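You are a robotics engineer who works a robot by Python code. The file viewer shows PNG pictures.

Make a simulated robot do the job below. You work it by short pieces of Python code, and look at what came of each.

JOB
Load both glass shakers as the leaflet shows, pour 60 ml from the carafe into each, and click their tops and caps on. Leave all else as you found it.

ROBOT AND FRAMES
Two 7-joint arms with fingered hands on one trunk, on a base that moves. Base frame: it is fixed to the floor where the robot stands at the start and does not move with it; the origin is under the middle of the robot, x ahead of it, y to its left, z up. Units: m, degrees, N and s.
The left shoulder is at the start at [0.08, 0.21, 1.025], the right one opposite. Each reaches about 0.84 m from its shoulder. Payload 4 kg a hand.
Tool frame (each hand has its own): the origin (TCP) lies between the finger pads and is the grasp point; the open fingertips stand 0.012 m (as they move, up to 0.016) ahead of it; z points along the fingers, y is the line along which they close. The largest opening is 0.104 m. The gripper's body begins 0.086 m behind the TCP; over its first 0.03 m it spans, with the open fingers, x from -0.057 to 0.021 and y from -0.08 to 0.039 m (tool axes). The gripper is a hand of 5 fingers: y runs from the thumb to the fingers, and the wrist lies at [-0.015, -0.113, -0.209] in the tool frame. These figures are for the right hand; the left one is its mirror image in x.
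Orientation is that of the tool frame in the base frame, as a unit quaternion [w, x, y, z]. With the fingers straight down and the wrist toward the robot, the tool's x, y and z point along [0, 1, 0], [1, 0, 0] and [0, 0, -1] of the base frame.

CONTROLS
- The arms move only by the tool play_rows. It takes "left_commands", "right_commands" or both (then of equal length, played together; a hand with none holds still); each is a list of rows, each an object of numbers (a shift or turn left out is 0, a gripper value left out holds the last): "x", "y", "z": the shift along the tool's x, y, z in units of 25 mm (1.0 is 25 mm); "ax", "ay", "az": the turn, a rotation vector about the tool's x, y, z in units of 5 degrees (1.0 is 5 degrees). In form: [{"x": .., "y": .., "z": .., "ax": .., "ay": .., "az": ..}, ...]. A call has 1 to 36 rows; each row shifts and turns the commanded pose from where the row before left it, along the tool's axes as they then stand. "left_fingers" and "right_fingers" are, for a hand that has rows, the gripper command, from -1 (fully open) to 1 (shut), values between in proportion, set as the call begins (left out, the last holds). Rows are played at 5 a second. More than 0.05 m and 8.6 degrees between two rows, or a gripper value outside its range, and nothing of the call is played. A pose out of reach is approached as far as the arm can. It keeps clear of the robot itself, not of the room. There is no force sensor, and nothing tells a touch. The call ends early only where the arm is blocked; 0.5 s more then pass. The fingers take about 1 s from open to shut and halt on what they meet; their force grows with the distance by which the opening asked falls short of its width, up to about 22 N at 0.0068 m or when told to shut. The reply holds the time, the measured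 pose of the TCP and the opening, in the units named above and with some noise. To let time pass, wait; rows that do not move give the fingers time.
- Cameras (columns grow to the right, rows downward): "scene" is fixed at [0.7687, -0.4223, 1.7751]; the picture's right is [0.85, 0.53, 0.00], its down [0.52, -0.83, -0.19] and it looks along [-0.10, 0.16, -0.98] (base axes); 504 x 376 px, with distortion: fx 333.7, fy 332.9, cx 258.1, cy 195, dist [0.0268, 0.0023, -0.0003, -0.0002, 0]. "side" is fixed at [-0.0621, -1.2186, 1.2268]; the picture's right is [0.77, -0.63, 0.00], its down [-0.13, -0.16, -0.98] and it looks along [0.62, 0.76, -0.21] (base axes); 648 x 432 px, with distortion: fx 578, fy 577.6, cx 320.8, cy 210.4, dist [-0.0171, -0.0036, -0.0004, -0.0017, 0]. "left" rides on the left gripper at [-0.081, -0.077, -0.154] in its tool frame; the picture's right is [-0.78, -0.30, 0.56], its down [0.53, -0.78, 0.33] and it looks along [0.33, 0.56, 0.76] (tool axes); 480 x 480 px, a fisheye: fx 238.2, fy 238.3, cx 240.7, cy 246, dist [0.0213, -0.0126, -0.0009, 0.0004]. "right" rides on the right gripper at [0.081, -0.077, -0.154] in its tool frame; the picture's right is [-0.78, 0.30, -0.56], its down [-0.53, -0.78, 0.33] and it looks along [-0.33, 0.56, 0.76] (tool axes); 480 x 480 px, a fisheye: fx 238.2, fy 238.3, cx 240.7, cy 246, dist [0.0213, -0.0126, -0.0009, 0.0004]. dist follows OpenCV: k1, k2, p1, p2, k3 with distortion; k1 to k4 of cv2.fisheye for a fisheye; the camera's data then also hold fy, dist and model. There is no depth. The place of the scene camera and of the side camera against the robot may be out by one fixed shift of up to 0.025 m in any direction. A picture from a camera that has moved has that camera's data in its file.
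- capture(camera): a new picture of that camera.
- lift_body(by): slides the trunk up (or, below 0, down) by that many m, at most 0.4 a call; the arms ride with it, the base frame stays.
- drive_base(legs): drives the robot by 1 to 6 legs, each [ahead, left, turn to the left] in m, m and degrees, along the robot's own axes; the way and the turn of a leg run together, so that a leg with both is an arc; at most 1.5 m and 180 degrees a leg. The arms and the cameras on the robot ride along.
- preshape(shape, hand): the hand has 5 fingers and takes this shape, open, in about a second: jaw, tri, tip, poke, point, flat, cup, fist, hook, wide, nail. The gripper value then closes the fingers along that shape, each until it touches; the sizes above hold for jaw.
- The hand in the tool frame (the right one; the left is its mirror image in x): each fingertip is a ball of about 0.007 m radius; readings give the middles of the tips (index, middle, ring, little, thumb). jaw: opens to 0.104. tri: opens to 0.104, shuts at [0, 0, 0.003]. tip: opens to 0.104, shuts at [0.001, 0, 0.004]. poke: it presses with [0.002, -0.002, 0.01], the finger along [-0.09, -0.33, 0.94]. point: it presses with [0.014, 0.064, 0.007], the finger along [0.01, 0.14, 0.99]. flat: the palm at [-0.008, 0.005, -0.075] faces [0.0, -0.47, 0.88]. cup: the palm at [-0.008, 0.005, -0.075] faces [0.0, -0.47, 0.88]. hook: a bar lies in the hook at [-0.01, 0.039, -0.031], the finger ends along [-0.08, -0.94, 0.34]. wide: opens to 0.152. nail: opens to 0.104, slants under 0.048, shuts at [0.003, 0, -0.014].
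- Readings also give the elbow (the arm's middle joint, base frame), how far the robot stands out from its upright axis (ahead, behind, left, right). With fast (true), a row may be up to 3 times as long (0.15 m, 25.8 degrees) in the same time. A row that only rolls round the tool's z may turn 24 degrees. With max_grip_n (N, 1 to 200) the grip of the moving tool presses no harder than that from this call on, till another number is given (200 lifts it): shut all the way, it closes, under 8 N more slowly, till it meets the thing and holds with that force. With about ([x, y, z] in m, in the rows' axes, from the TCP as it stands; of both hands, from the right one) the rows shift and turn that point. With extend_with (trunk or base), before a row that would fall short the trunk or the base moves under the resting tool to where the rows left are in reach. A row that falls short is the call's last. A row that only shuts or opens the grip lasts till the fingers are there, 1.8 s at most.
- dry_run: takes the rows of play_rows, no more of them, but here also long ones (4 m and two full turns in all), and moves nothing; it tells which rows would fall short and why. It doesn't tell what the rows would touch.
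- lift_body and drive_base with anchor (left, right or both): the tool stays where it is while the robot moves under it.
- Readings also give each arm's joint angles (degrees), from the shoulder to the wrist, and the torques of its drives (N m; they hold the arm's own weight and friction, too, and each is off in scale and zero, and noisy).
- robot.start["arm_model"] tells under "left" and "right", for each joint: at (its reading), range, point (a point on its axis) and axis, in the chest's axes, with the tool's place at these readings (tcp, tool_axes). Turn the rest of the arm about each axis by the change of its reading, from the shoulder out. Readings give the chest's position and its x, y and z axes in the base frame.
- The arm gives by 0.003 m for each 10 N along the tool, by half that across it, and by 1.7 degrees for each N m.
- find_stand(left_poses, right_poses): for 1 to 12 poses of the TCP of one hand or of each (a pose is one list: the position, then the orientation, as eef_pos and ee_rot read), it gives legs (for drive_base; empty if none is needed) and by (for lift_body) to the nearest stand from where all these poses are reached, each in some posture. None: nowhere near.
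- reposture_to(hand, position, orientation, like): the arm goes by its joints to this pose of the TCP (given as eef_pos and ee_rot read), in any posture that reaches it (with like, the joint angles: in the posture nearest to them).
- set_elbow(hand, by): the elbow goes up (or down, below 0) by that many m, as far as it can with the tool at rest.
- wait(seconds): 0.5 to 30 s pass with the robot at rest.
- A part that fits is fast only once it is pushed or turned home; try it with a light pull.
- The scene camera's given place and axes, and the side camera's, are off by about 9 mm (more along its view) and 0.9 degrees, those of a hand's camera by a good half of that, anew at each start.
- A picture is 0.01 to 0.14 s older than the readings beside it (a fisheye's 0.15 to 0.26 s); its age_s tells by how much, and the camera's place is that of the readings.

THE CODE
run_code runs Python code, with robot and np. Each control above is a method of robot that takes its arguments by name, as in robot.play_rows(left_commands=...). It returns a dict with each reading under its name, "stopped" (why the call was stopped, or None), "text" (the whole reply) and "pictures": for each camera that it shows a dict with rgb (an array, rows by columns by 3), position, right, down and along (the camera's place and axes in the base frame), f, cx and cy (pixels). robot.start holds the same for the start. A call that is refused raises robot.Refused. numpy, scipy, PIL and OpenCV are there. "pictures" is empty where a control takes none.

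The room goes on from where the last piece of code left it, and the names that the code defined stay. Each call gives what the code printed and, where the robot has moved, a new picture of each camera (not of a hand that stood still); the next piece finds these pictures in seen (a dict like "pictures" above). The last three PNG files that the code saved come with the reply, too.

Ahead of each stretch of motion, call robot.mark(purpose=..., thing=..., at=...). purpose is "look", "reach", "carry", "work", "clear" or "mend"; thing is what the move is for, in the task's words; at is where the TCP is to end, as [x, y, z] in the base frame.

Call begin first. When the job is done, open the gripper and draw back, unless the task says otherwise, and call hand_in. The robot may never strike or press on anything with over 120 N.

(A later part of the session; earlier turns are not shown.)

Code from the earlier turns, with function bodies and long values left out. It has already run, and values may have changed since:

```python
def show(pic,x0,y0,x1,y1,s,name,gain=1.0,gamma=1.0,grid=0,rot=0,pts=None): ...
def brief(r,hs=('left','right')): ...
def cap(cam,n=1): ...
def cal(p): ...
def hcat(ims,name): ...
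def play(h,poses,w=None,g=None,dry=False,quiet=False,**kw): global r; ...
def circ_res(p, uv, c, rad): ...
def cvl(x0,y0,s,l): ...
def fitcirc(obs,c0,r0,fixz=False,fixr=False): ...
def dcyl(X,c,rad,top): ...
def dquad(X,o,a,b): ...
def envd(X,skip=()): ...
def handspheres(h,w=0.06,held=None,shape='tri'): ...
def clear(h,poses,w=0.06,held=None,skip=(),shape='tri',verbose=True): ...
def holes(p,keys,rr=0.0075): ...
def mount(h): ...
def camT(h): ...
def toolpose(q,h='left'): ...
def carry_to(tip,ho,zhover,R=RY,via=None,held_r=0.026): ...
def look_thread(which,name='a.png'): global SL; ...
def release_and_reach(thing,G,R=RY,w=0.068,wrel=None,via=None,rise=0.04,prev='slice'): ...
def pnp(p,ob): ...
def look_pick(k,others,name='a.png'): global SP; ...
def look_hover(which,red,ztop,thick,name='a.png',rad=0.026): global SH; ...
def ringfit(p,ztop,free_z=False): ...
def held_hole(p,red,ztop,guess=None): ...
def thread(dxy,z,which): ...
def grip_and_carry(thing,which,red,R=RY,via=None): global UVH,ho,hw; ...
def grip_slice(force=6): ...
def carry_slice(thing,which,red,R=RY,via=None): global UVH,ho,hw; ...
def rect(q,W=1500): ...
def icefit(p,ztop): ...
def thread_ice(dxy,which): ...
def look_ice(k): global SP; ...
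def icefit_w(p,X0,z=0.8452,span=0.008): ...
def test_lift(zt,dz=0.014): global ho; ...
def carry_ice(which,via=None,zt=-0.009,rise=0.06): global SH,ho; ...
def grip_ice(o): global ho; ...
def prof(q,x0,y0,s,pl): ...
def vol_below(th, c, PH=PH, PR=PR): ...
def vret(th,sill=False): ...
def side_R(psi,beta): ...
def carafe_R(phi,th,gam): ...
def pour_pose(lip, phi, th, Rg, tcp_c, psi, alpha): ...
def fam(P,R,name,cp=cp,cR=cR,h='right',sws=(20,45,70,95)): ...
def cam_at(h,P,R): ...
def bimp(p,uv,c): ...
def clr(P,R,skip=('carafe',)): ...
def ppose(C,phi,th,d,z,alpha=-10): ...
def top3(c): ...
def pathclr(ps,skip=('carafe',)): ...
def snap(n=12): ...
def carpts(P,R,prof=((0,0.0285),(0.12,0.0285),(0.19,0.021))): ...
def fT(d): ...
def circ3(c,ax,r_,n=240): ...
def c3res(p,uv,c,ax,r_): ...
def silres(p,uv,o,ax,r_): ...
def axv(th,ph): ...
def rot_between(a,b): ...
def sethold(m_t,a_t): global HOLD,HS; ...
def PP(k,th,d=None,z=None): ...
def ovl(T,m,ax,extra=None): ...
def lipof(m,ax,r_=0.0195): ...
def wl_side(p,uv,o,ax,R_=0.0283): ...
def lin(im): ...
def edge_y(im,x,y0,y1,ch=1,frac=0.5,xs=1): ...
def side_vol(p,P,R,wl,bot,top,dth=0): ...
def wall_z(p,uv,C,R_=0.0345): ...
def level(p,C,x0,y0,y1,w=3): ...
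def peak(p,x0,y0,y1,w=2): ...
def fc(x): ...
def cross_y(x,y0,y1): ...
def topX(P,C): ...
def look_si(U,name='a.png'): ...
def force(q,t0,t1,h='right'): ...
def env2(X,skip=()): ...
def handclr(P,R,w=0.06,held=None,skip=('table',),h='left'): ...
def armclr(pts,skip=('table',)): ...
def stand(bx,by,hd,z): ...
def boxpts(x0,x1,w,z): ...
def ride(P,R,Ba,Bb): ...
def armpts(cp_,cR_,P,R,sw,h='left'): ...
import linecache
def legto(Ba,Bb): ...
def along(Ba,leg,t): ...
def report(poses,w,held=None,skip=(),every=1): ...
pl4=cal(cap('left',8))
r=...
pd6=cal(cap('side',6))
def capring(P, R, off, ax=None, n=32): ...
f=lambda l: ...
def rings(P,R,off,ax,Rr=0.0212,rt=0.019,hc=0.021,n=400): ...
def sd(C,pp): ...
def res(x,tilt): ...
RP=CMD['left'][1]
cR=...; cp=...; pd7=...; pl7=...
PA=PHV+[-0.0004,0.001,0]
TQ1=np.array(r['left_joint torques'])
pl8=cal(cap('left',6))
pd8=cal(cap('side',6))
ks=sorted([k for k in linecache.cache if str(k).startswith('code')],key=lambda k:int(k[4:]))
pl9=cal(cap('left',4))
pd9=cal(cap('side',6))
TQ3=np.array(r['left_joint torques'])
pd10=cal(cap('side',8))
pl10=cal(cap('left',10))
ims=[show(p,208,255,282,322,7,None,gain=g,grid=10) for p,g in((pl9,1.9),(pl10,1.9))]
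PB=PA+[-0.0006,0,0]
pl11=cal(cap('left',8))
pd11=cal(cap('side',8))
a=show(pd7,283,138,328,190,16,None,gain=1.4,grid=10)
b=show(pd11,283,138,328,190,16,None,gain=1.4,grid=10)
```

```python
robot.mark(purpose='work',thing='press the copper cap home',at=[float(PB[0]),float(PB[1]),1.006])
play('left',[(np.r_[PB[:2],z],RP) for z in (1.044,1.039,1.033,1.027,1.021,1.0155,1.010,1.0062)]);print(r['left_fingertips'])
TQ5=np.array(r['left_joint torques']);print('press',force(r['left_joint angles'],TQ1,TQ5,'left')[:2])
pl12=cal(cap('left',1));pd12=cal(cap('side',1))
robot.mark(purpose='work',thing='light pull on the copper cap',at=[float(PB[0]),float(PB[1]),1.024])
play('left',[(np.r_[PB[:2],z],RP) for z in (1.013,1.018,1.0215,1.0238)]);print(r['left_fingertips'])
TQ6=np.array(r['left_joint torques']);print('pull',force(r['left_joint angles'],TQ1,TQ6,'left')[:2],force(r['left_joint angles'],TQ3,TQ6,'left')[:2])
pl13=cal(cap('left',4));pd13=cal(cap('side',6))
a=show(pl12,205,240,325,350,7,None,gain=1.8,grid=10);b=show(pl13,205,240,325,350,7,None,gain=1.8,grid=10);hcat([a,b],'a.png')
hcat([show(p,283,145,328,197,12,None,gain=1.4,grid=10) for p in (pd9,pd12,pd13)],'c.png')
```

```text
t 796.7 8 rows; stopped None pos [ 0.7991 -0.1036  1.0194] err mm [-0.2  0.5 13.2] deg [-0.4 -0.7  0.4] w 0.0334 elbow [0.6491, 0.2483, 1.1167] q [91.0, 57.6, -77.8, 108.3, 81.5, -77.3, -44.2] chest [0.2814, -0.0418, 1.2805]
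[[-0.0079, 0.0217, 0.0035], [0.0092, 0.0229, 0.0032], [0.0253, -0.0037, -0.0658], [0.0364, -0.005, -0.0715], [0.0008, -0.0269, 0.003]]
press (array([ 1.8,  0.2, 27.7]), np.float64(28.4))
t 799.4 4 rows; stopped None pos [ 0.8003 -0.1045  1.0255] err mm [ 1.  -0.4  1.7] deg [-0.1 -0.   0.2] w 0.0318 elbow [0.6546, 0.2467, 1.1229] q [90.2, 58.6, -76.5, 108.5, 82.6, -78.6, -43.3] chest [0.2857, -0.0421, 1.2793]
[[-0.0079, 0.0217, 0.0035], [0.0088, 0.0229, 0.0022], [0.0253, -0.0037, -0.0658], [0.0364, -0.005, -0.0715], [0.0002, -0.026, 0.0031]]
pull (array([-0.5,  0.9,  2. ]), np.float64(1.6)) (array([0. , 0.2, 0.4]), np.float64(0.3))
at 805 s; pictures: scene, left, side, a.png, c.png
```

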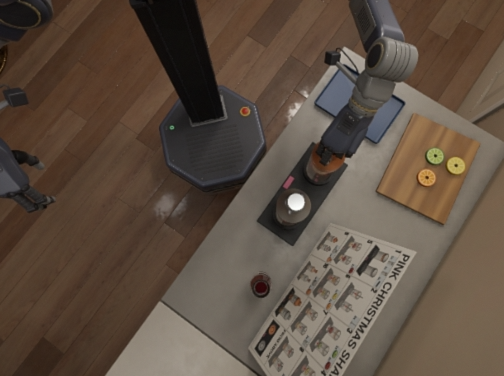

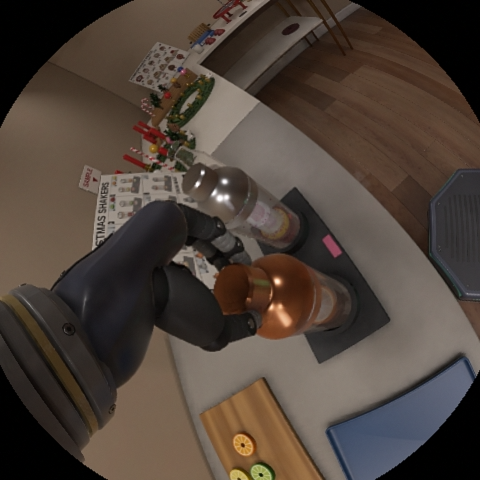

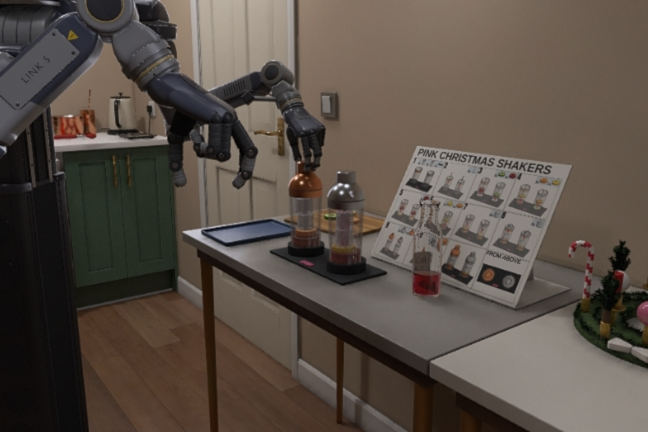

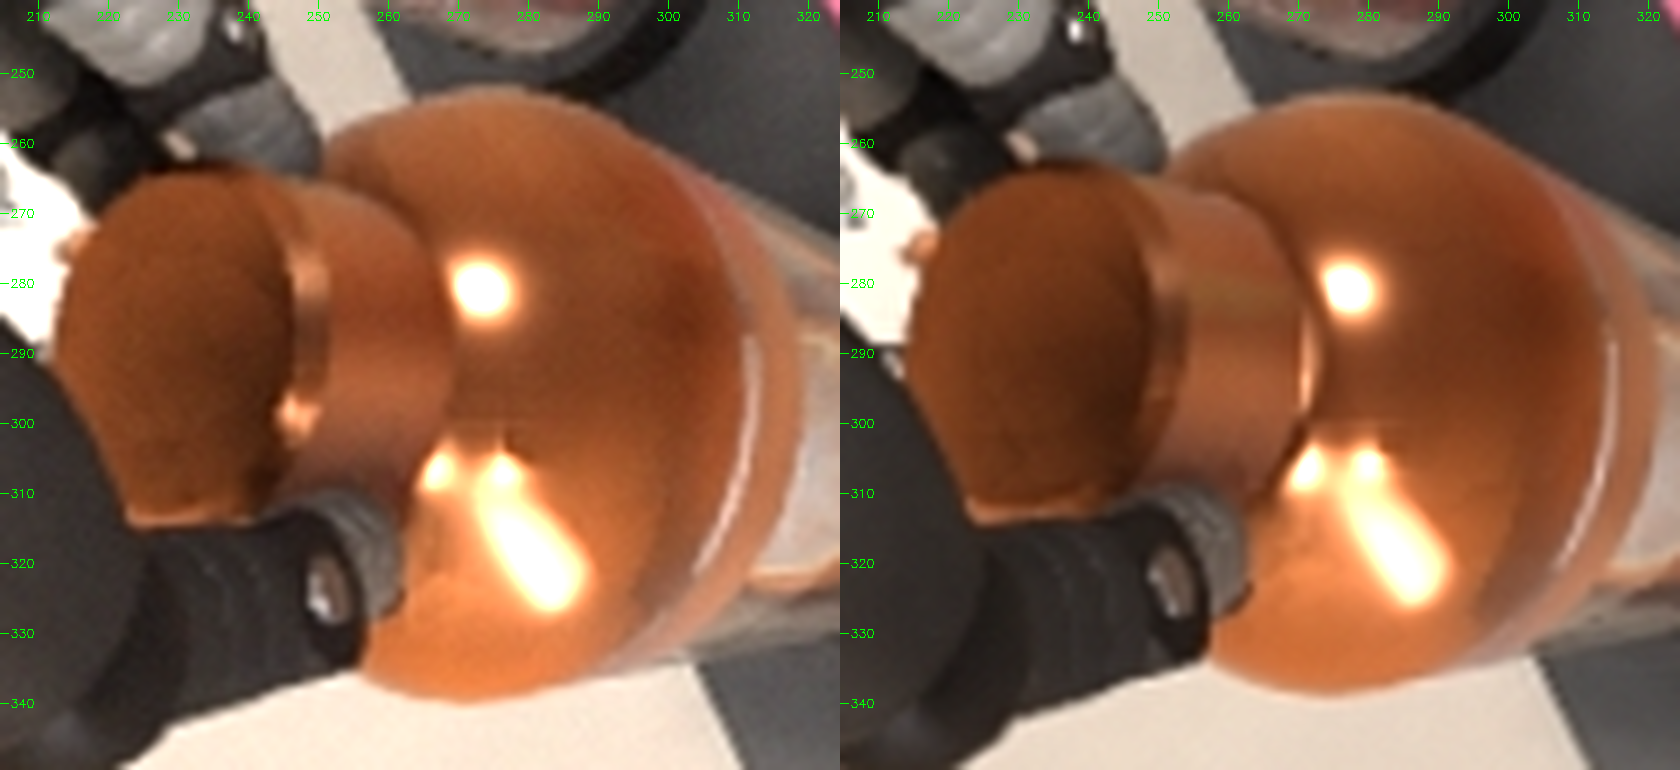

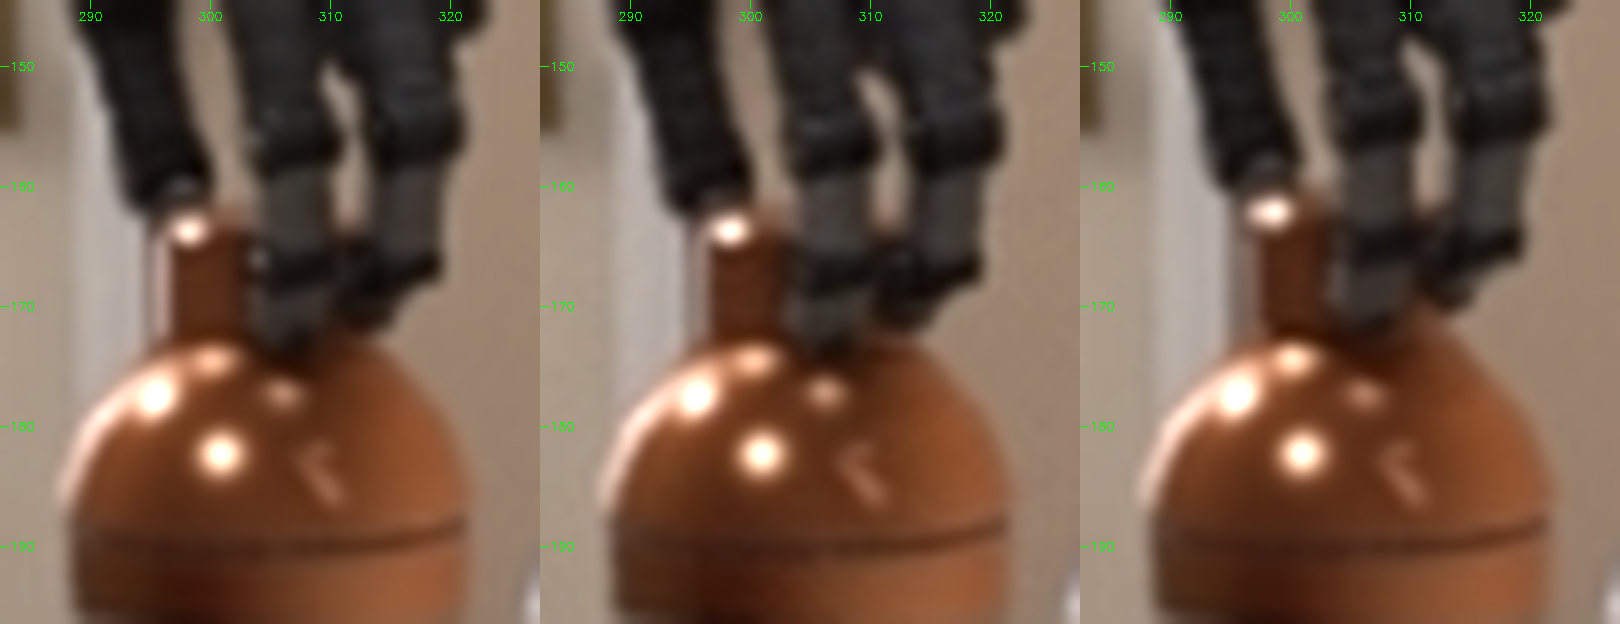

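```python
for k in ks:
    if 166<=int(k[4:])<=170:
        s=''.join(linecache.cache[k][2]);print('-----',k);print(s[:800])
for n in ('U12','U13','U14','U15','U16','U17'):
    if n in globals(): print(n,list(globals()[n].keys()))
Us=[globals()[n] for n in ('U13','U14','U15','U16','U17') if 'right' in globals().get(n,{})]
hcat([show(U['right'],200,255,280,325,5,None,gain=2.2,grid=10) for U in Us],'a.png')
Us=[globals()[n] for n in ('U13','U14','U15','U16','U17') if 'left' in globals().get(n,{})]
hcat([show(U['left'],290,20,360,95,5,None,gain=1.7,grid=10) for U in Us],'b.png')
```

```text
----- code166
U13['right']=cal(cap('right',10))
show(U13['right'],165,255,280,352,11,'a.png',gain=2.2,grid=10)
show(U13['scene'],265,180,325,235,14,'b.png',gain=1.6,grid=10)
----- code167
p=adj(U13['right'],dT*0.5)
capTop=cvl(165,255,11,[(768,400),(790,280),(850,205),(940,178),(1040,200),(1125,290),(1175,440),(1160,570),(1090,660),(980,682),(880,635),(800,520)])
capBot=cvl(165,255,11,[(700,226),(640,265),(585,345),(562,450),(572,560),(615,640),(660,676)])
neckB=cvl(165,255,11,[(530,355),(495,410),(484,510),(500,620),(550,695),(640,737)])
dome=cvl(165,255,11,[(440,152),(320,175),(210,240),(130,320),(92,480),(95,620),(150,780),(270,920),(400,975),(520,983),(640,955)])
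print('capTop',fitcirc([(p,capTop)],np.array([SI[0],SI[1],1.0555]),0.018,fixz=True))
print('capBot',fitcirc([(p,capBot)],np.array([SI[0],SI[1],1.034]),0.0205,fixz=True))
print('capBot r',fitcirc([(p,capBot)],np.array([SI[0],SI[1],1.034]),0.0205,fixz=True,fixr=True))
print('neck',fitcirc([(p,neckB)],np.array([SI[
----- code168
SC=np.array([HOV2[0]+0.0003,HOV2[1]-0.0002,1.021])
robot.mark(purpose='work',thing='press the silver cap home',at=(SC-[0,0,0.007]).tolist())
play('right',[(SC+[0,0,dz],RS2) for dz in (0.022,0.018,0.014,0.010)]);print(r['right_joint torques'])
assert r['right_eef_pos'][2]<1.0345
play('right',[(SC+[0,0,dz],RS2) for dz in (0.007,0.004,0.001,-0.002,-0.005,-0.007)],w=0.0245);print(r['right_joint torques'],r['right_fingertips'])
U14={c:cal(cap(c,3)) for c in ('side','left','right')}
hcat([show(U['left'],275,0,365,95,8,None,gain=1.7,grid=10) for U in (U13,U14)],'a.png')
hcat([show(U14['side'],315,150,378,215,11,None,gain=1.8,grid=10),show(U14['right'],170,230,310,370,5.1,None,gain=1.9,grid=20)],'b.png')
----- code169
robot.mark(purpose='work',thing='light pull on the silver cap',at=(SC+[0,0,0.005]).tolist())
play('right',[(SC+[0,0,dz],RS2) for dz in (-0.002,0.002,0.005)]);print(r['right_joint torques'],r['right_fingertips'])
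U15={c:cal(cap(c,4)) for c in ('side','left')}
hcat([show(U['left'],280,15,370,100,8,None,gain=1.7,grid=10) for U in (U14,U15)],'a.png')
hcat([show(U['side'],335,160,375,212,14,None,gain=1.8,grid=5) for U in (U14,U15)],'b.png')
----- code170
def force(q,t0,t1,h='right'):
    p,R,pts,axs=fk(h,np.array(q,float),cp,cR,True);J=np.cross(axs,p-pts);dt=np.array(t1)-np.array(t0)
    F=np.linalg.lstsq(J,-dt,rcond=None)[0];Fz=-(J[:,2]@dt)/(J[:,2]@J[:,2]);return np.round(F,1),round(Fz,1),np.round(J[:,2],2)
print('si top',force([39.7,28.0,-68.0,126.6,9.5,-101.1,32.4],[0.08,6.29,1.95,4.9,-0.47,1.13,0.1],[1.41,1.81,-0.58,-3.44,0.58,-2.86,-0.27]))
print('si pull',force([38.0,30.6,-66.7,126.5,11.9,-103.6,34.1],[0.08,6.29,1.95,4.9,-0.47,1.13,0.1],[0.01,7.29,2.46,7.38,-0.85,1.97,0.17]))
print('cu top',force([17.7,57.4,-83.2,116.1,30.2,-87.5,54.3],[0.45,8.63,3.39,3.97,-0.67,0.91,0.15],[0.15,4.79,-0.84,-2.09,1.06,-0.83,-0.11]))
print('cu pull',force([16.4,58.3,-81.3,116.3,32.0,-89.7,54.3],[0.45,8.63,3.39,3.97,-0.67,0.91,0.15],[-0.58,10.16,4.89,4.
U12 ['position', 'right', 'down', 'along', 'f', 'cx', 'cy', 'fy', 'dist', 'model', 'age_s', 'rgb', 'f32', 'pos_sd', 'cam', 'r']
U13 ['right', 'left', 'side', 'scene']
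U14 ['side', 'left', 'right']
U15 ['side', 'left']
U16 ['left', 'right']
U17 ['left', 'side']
at 805 s; pictures: a.png, b.png
```

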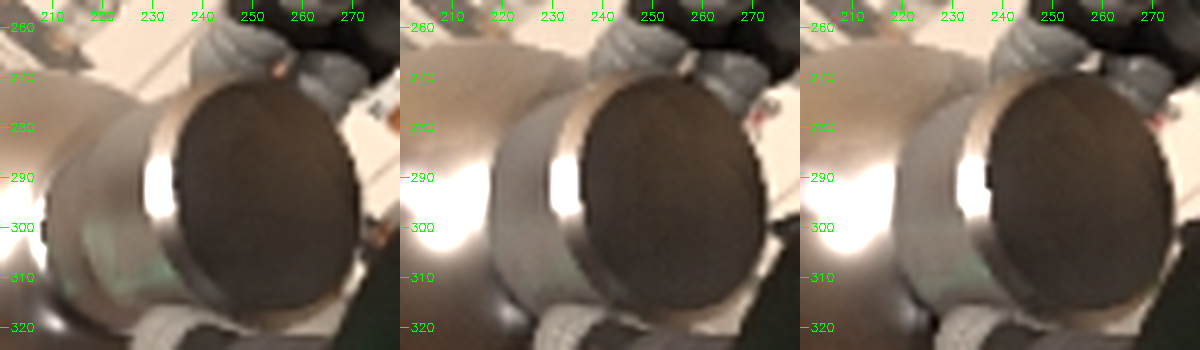

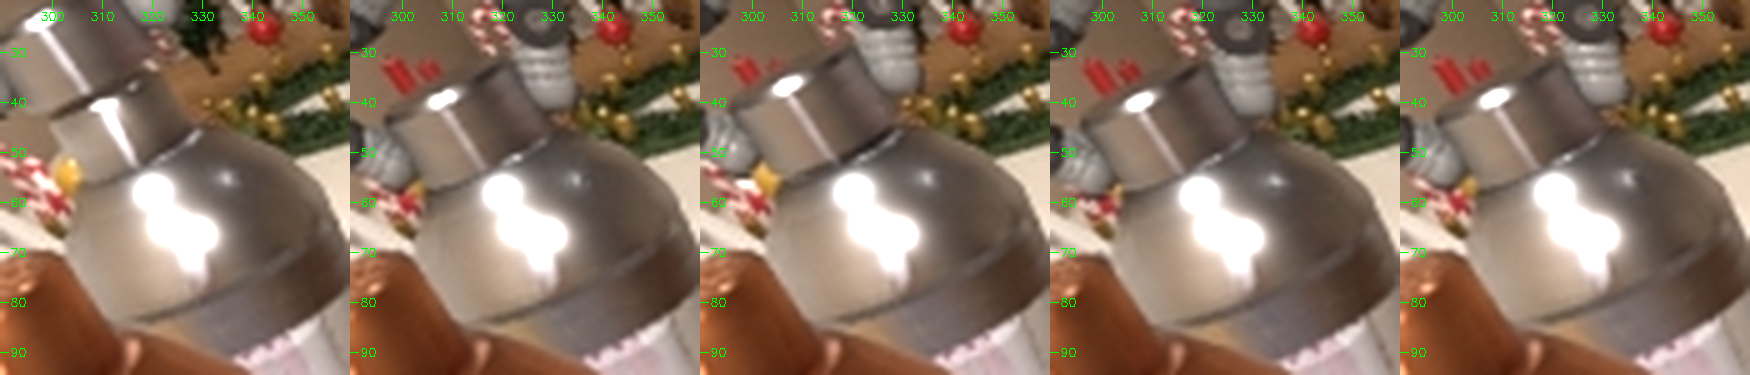

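```python
s=''.join(linecache.cache['code170'][2]);print(s[780:])
_cp,_cR=cp,cR
cp,cR=stand(0.4276,-0.0524,-14.3,1.28)
for ln in s.split('\n'):
    if ln.startswith('print(') and 'force(' in ln and "r[" not in ln:
        try: exec(ln)
        except Exception as e: print(e)
cp,cR=_cp,_cR
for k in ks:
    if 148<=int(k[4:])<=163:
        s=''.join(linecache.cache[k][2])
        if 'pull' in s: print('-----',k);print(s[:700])
```

```text
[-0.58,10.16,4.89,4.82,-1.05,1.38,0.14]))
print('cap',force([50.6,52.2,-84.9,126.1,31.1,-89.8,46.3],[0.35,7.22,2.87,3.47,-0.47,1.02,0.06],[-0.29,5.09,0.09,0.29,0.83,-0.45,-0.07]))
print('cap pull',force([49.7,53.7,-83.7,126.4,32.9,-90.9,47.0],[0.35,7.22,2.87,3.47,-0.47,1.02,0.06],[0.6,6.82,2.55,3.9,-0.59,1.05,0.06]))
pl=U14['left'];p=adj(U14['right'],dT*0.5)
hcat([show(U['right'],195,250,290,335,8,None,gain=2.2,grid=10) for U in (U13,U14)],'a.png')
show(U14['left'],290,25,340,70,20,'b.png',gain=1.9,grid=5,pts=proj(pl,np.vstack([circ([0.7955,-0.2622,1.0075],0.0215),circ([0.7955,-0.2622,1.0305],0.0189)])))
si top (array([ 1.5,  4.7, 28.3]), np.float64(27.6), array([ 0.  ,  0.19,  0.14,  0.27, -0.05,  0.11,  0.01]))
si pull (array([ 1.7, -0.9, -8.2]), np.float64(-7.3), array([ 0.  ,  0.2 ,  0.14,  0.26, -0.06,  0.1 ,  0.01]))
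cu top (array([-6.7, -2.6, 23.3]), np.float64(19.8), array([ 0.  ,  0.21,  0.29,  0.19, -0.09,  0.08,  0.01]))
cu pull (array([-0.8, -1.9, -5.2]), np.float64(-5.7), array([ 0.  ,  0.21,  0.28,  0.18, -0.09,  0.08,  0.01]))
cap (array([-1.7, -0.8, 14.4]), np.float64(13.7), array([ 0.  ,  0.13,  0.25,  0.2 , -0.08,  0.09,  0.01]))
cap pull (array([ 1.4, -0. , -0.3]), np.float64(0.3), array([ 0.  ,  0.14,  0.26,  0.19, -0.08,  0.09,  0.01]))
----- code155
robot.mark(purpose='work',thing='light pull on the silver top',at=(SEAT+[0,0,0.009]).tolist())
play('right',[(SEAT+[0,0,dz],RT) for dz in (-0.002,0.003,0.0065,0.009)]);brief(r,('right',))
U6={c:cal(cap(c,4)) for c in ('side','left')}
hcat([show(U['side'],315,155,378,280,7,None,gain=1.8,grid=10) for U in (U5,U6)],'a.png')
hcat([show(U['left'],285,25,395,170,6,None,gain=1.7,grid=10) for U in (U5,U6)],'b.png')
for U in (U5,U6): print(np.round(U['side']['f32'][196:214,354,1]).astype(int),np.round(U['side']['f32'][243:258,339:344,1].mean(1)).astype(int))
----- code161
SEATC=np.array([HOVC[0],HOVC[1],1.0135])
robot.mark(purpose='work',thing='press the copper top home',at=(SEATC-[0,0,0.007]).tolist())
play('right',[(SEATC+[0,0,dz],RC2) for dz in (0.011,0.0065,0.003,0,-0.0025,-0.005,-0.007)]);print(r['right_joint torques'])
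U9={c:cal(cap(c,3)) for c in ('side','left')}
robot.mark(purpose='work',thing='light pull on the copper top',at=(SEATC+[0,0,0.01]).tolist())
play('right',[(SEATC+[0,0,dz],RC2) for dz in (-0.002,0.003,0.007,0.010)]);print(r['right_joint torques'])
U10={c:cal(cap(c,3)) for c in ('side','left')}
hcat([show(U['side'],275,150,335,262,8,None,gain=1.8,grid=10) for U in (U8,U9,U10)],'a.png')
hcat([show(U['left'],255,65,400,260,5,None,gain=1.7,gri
at 805 s; pictures: none, as the robot has not moved
```

```python
def hl(p,box=(295,158,302,168)):
    x0,y0,x1,y1=box;im=p['f32'][y0:y1,x0:x1,1];w=np.clip(im-0.55*im.max(),0,None);w[:,:2]*=0
    Y,X=np.mgrid[y0:y1,x0:x1];return np.round([(w*X).sum()/w.sum(),(w*Y).sum()/w.sum()],2)
print([hl(p) for p in (pd9,pd10,pd12,pd13)])
PC=PB+[-0.0003,0,0]
robot.mark(purpose='work',thing='lift the copper cap clear and press it home again',at=[float(PC[0]),float(PC[1]),1.0065])
play('left',[(np.r_[PC[:2],z],RP) for z in (1.031,1.040,1.046,1.047,1.044,1.039,1.033,1.027,1.021,1.0155,1.010,1.0065)]);print(r['left_fingertips'])
TQ7=np.array(r['left_joint torques']);print('press',force(r['left_joint angles'],TQ1,TQ7,'left')[:2])
pl14=cal(cap('left',1));pd14=cal(cap('side',2))
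robot.mark(purpose='work',thing='light pull on the copper cap',at=[float(PC[0]),float(PC[1]),1.021])
play('left',[(np.r_[PC[:2],z],RP) for z in (1.012,1.0165,1.019,1.0203,1.021)]);print(r['left_fingertips'],r['left_joint torques'])
TQ8=np.array(r['left_joint torques']);print('pull',force(r['left_joint angles'],(TQ3+TQ6)/2,TQ8,'left')[:2])
pl15=cal(cap('left',4));pd15=cal(cap('side',6))
print([hl(p) for p in (pd14,pd15)])
hcat([show(p,205,240,325,350,5,None,gain=1.8,grid=10) for p in (pl14,pl15,pl13)],'a.png')
hcat([show(p,283,145,328,197,12,None,gain=1.4,grid=10) for p in (pd14,pd15,pd13)],'c.png')
```

```text
[array([298.32, 163.63]), array([298.45, 162.  ]), array([298.34, 163.64]), array([298.47, 162.23])]
t 808.2 12 rows; stopped None pos [ 0.7997 -0.1048  1.0195] err mm [ 0.7 -0.7 13. ] deg [-0.4 -0.6  0.4] w 0.0329 elbow [0.6473, 0.2441, 1.1148] q [91.0, 57.4, -77.7, 108.2, 81.5, -77.4, -44.4] chest [0.2819, -0.0424, 1.2811]
[[-0.0079, 0.0217, 0.0035], [0.0096, 0.0225, 0.0023], [0.0253, -0.0037, -0.0658], [0.0364, -0.005, -0.0715], [0.0011, -0.0266, 0.0023]]
press (array([ 1.8,  0.5, 27.5]), np.float64(28.1))
t 811.8 5 rows; stopped None pos [ 0.7996 -0.1041  1.0224] err mm [ 0.6 -0.   1.4] deg [-0.2  0.   0.1] w 0.0317 elbow [0.6516, 0.2479, 1.1216] q [91.1, 58.7, -77.5, 108.5, 82.9, -77.8, -43.9] chest [0.2859, -0.0439, 1.2809]
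[[-0.0079, 0.0217, 0.0035], [0.0107, 0.0232, 0.0041], [0.0253, -0.0037, -0.0658], [0.0364, -0.005, -0.0715], [0.0002, -0.0259, 0.0023]] [0.54, 8.56, 4.43, 2.2, 0.15, 0.35, -0.08]
pull (array([ 1. , -2.8, -1.4]), np.float64(-0.5))
[array([298.42, 163.64]), array([298.5 , 162.97])]
at 817 s; pictures: scene, left, side, a.png, c.png
```

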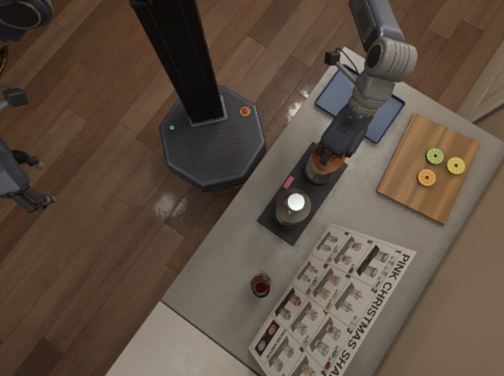

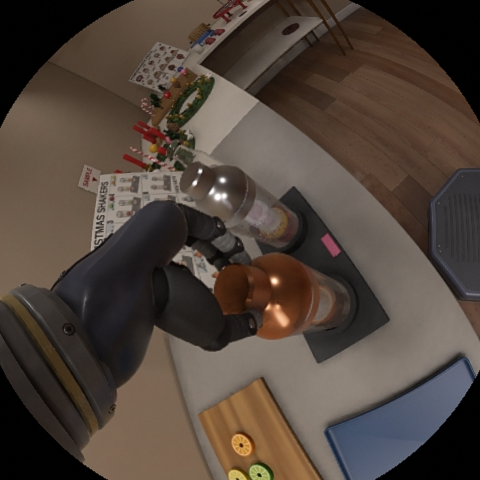

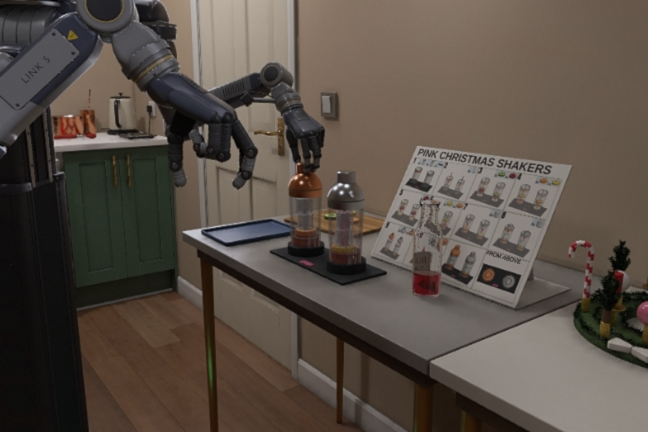

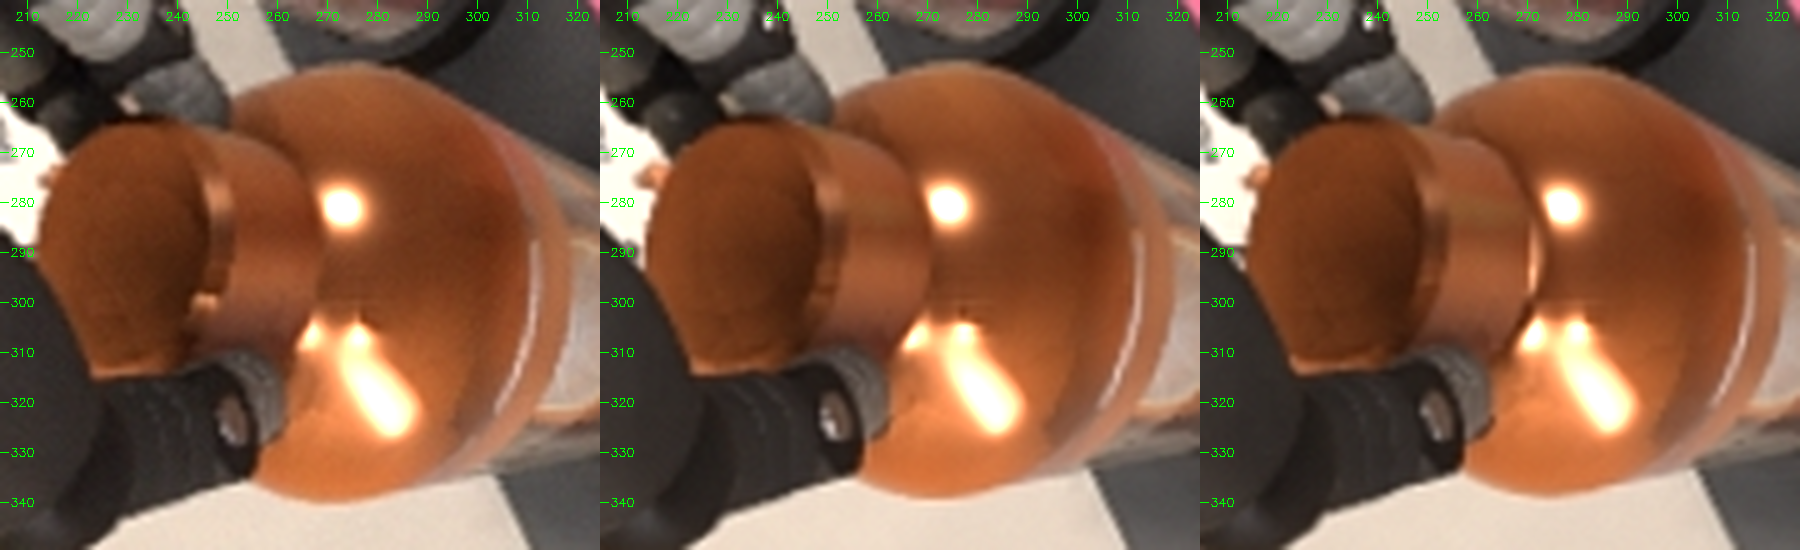

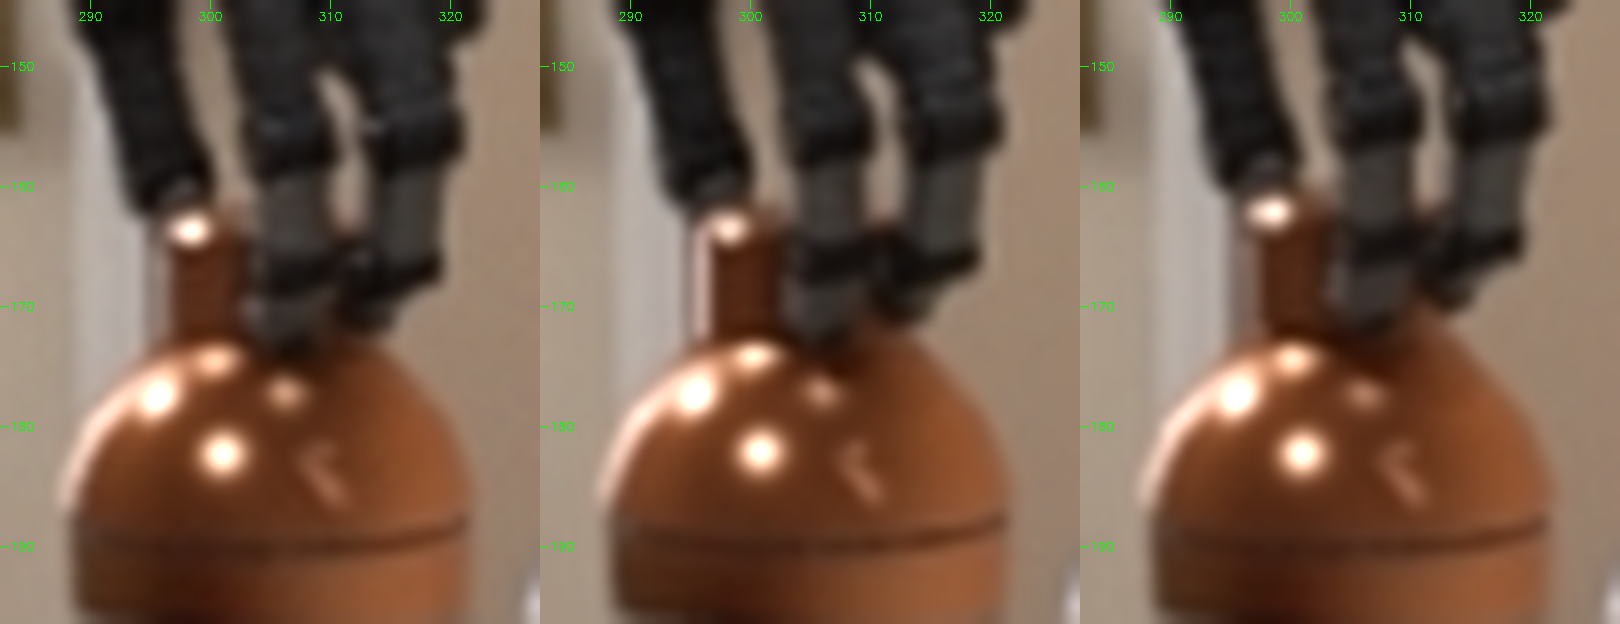

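```python
play('left',[(np.r_[PC[:2],z],RP) for z in (1.0215,1.0221)]);print(r['left_fingertips'],r['left_joint torques'])
TQ9=np.array(r['left_joint torques']);print('pull',force(r['left_joint angles'],(TQ3+TQ6)/2,TQ9,'left')[:2])
pl16=cal(cap('left',5));pd16=cal(cap('side',8))
def cen(p,box,ch=2,th=0.6):
    x0,y0,x1,y1=box;im=p['f32'][y0:y1,x0:x1,ch];w=np.clip(im-th*im.max(),0,None)
    Y,X=np.mgrid[y0:y1,x0:x1];return np.round([(w*X).sum()/w.sum(),(w*Y).sum()/w.sum()],2)
for n,p in(('press1',pd9),('free1',pd10),('free2',pd13),('press3',pd14),('pull a',pd15),('pull b',pd16)):
    print(n,'cap',cen(p,(297,159,302,167)),'dome',cen(p,(297,179,305,186)),'ring',np.round(p['f32'][186:200,303:309,0].mean(1)).astype(int))
hcat([show(p,205,240,325,350,5,None,gain=1.8,grid=10) for p in (pl14,pl16,pl13)],'a.png')
hcat([show(p,283,145,328,260,8,None,gain=1.4,grid=10) for p in (pd14,pd15,pd16,pd13)],'c.png')
```

```text
t 821.0 2 rows; stopped None pos [ 0.7997 -0.104   1.0224] err mm [0.7 0.1 0.3] deg [-0.   0.1  0.2] w 0.0315 elbow [0.6507, 0.2493, 1.1211] q [91.0, 58.8, -77.5, 108.5, 82.9, -77.9, -43.7] chest [0.286, -0.0437, 1.2808]
[[-0.0079, 0.0217, 0.0035], [0.0107, 0.0232, 0.0041], [0.0253, -0.0037, -0.0658], [0.0364, -0.005, -0.0715], [0.0002, -0.0259, 0.0023]] [0.09, 8.67, 4.49, 2.27, 0.15, 0.69, -0.07]
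pull (array([ 0.3, -1.4, -1.5]), np.float64(-1.1))
press1 cap [298.31 163.7 ] dome [300.91 182.35] ring [70 70 70 67 57 60 69 70 71 70 67 68 86 81]
free1 cap [298.47 162.  ] dome [300.99 182.3 ] ring [68 68 68 65 56 61 70 73 73 72 70 71 89 81]
free2 cap [298.47 162.18] dome [301.08 182.31] ring [68 68 68 64 56 60 68 70 71 70 67 68 87 80]
press3 cap [298.46 163.65] dome [301.13 182.36] ring [68 68 68 65 57 59 69 71 71 71 67 68 86 80]
pull a cap [298.21 163.42] dome [300.89 182.14] ring [68 68 67 63 55 63 70 73 73 72 68 72 95 82]
pull b cap [298.21 163.49] dome [300.87 182.15] ring [69 69 68 65 56 63 71 73 73 72 68 71 96 82]
at 828 s; pictures: scene, side, a.png, c.png
```

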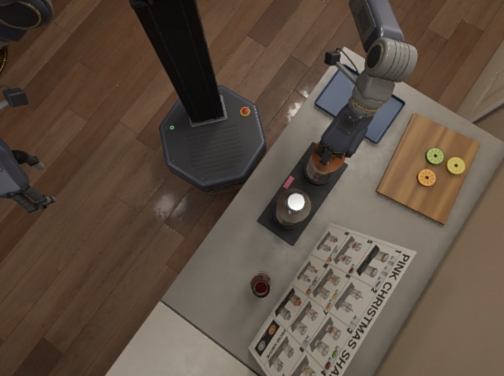

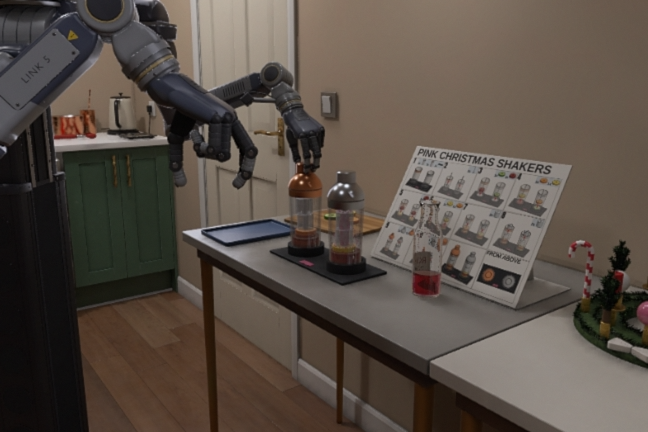

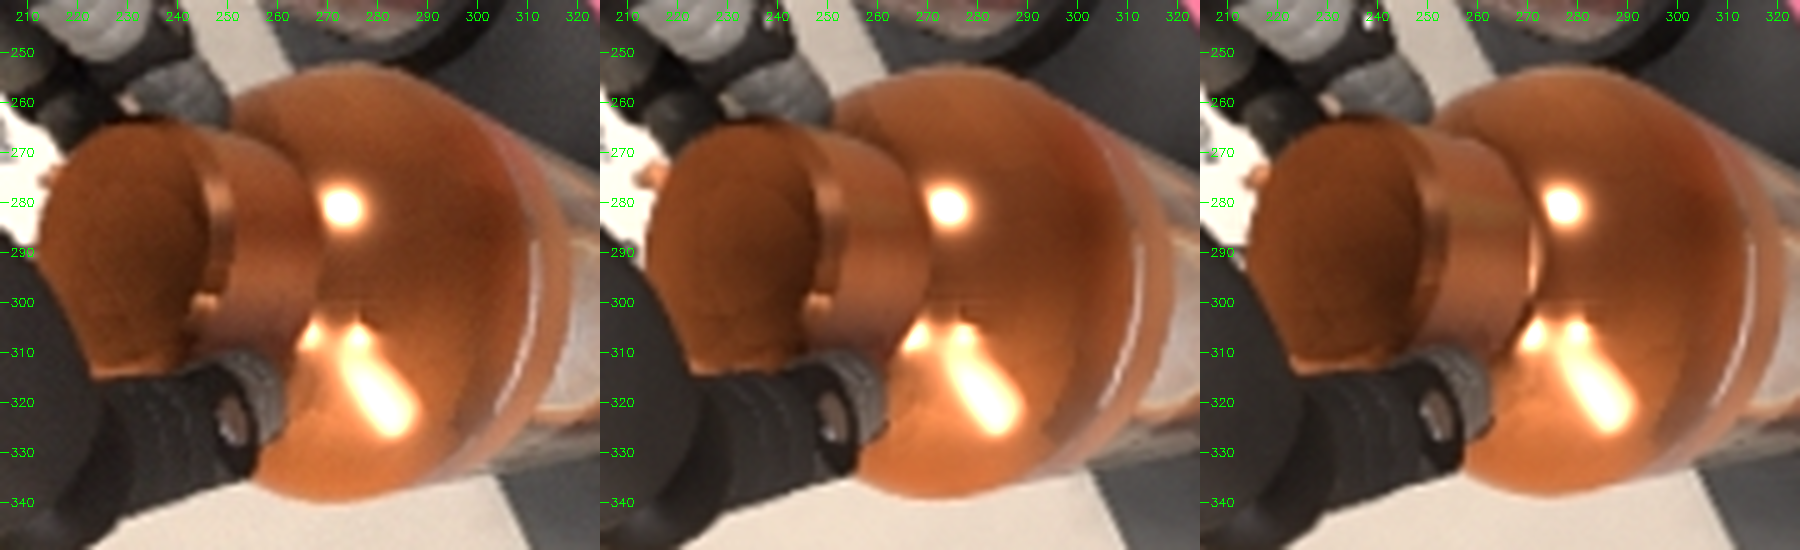

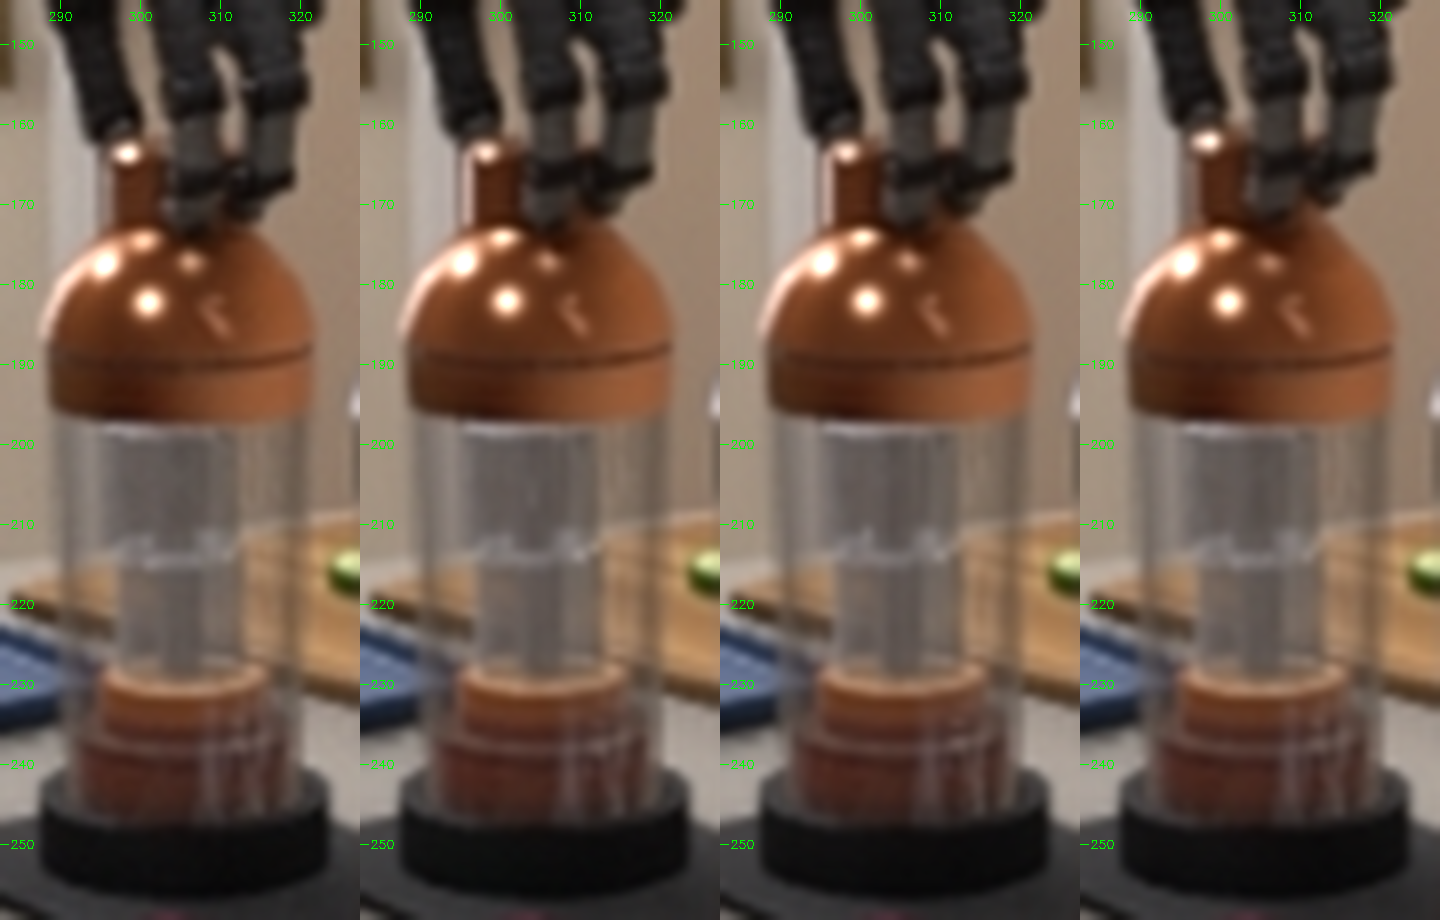

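```python
o=robot.dry_run(left_commands=[{'x':0}]);print([k for k in o.keys()][:30])
def cenL(p,box,ch=2,th=0.6):
    x0,y0,x1,y1=box;im=p['f32'][y0:y1,x0:x1,ch];w=np.clip(im-th*im.max(),0,None)
    Y,X=np.mgrid[y0:y1,x0:x1];return np.round([(w*X).sum()/w.sum(),(w*Y).sum()/w.sum()],2)
def edge(pr,i0,i1):
    s=pr[i0:i1];lo,hi=s[0],s[-1];return round(float(i1-0.5-((s-lo)/(hi-lo)).sum()),2)
for n,p in(('half',pl8),('press1',pl9),('free1',pl10),('press2',pl12),('free2',pl13),('press3',pl14),('pull a',pl15),('pull b',pl16)):
    im=p['f32'];pr=im[283:287].mean(0)
    g=np.abs(np.diff(pr[208:219,2]));le=208.5+(g**3*np.arange(len(g))).sum()/(g**3).sum()
    print(n,'dome hl',cenL(p,(266,273,290,289)),'pink',cenL(p,(320,232,346,260),0,0.75),'cap left',round(le,2),np.round(pr[244:258,0]).astype(int),'top',np.round(im[258:268,234:238,0].mean(1)).astype(int))
for n,p in(('rest',pd6),('hover',pd7),('half',pd8),('hover2',pd11)): print(n,cen(p,(297,179,305,186)))
```

```text
['stopped', 'text', 'every row is in reach', 'left fingertips at the last pose, as now bent (base frame)', 'pictures']
half dome hl [281.33 281.31] pink [333.07 246.35] cap left 215.75 [50 49 48 48 46 44 41 41 50 54 54 52 52 74] top [53 49 53 51 49 52 64 68 70 70]
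press1 dome hl [273.97 280.59] pink [332.08 245.03] cap left 213.41 [46 42 37 36 50 55 55 55 55 62 66 67 69 69] top [43 40 40 37 32 33 47 62 70 71]
free1 dome hl [277.67 280.24] pink [331.98 245.35] cap left 214.65 [49 48 46 43 40 38 44 55 55 54 56 62 76 77] top [53 48 48 47 41 38 53 66 70 71]
press2 dome hl [273.3 280.9] pink [332.1  245.07] cap left 212.31 [48 44 45 61 66 67 66 68 72 76 78 78 78 78] top [47 43 44 45 39 34 47 66 77 80]
free2 dome hl [276.99 280.76] pink [331.93 245.76] cap left 214.5 [49 48 46 41 39 44 51 56 55 55 61 71 74 74] top [52 47 47 47 39 34 47 62 68 70]
press3 dome hl [273.01 281.03] pink [332.17 245.41] cap left 212.19 [40 37 42 60 61 61 61 61 66 69 70 69 68 69] top [44 39 39 41 34 28 40 60 70 74]
pull a dome hl [274.03 280.47] pink [330.82 245.09] cap left 213.97 [49 46 43 39 39 48 57 57 57 59 65 72 74 73] top [52 46 46 46 39 31 42 62 71 73]
pull b dome hl [274.03 280.87] pink [330.62 245.32] cap left 214.08 [49 46 42 39 43 55 65 64 64 65 68 73 74 74] top [51 45 43 46 40 30 35 59 71 74]
rest [300.86 182.24]
hover [300.84 182.3 ]
half [300.85 182.29]
hover2 [301.01 182.3 ]
at 832 s; pictures: scene, side
```

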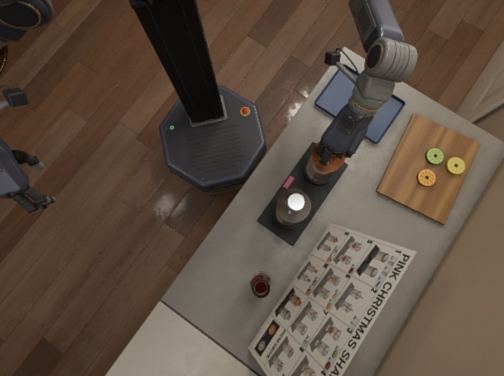

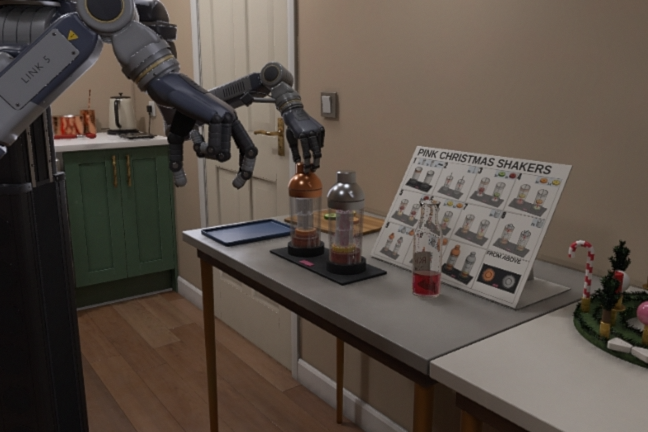

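```python
play('left',[(np.r_[PC[:2],z],RP) for z in (1.0225,1.0229)]);print(r['left_fingertips'],r['left_joint torques'])
TQ10=np.array(r['left_joint torques']);print('pull',force(r['left_joint angles'],(TQ3+TQ6)/2,TQ10,'left')[:2])
pl17=cal(cap('left',5));pd17=cal(cap('side',8))
for n,p in(('free2',pd13),('press3',pd14),('pull b',pd16),('pull c',pd17)):
    print(n,'cap',cen(p,(297,159,302,167)),'dome',cen(p,(297,179,305,186)),'ring',np.round(p['f32'][186:200,303:309,0].mean(1)).astype(int))
print(cenL(pl17,(266,273,290,289)),cenL(pl17,(320,232,346,260),0,0.75))
hcat([show(p,205,240,325,350,5,None,gain=1.8,grid=10) for p in (pl16,pl17,pl13)],'a.png')
hcat([show(p,283,145,328,197,12,None,gain=1.4,grid=10) for p in (pd16,pd17,pd13)],'c.png')
```

```text
t 836.1 2 rows; stopped None pos [ 0.7996 -0.1036  1.0227] err mm [ 0.6  0.5 -0.2] deg [-0.  -0.   0.1] w 0.0315 elbow [0.6503, 0.2493, 1.1186] q [91.1, 58.8, -77.4, 108.6, 82.9, -77.9, -43.7] chest [0.2864, -0.0431, 1.2797]
[[-0.0079, 0.0217, 0.0035], [0.0107, 0.0232, 0.0041], [0.0253, -0.0037, -0.0658], [0.0364, -0.005, -0.0715], [0.0009, -0.0271, 0.0027]] [-0.33, 8.33, 4.76, 3.11, 0.51, 1.05, 0.06]
pull (array([ 1.4, -0.1, -3.5]), np.float64(-2.9))
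free2 cap [298.47 162.18] dome [301.08 182.31] ring [68 68 68 64 56 60 68 70 71 70 67 68 87 80]
press3 cap [298.46 163.65] dome [301.13 182.36] ring [68 68 68 65 57 59 69 71 71 71 67 68 86 80]
pull b cap [298.21 163.49] dome [300.87 182.15] ring [69 69 68 65 56 63 71 73 73 72 68 71 96 82]
pull c cap [298.13 163.56] dome [300.79 182.15] ring [68 67 66 63 55 61 68 70 70 70 66 70 95 81]
[274.13 280.97] [330.34 245.17]
at 843 s; pictures: scene, side, a.png, c.png
```

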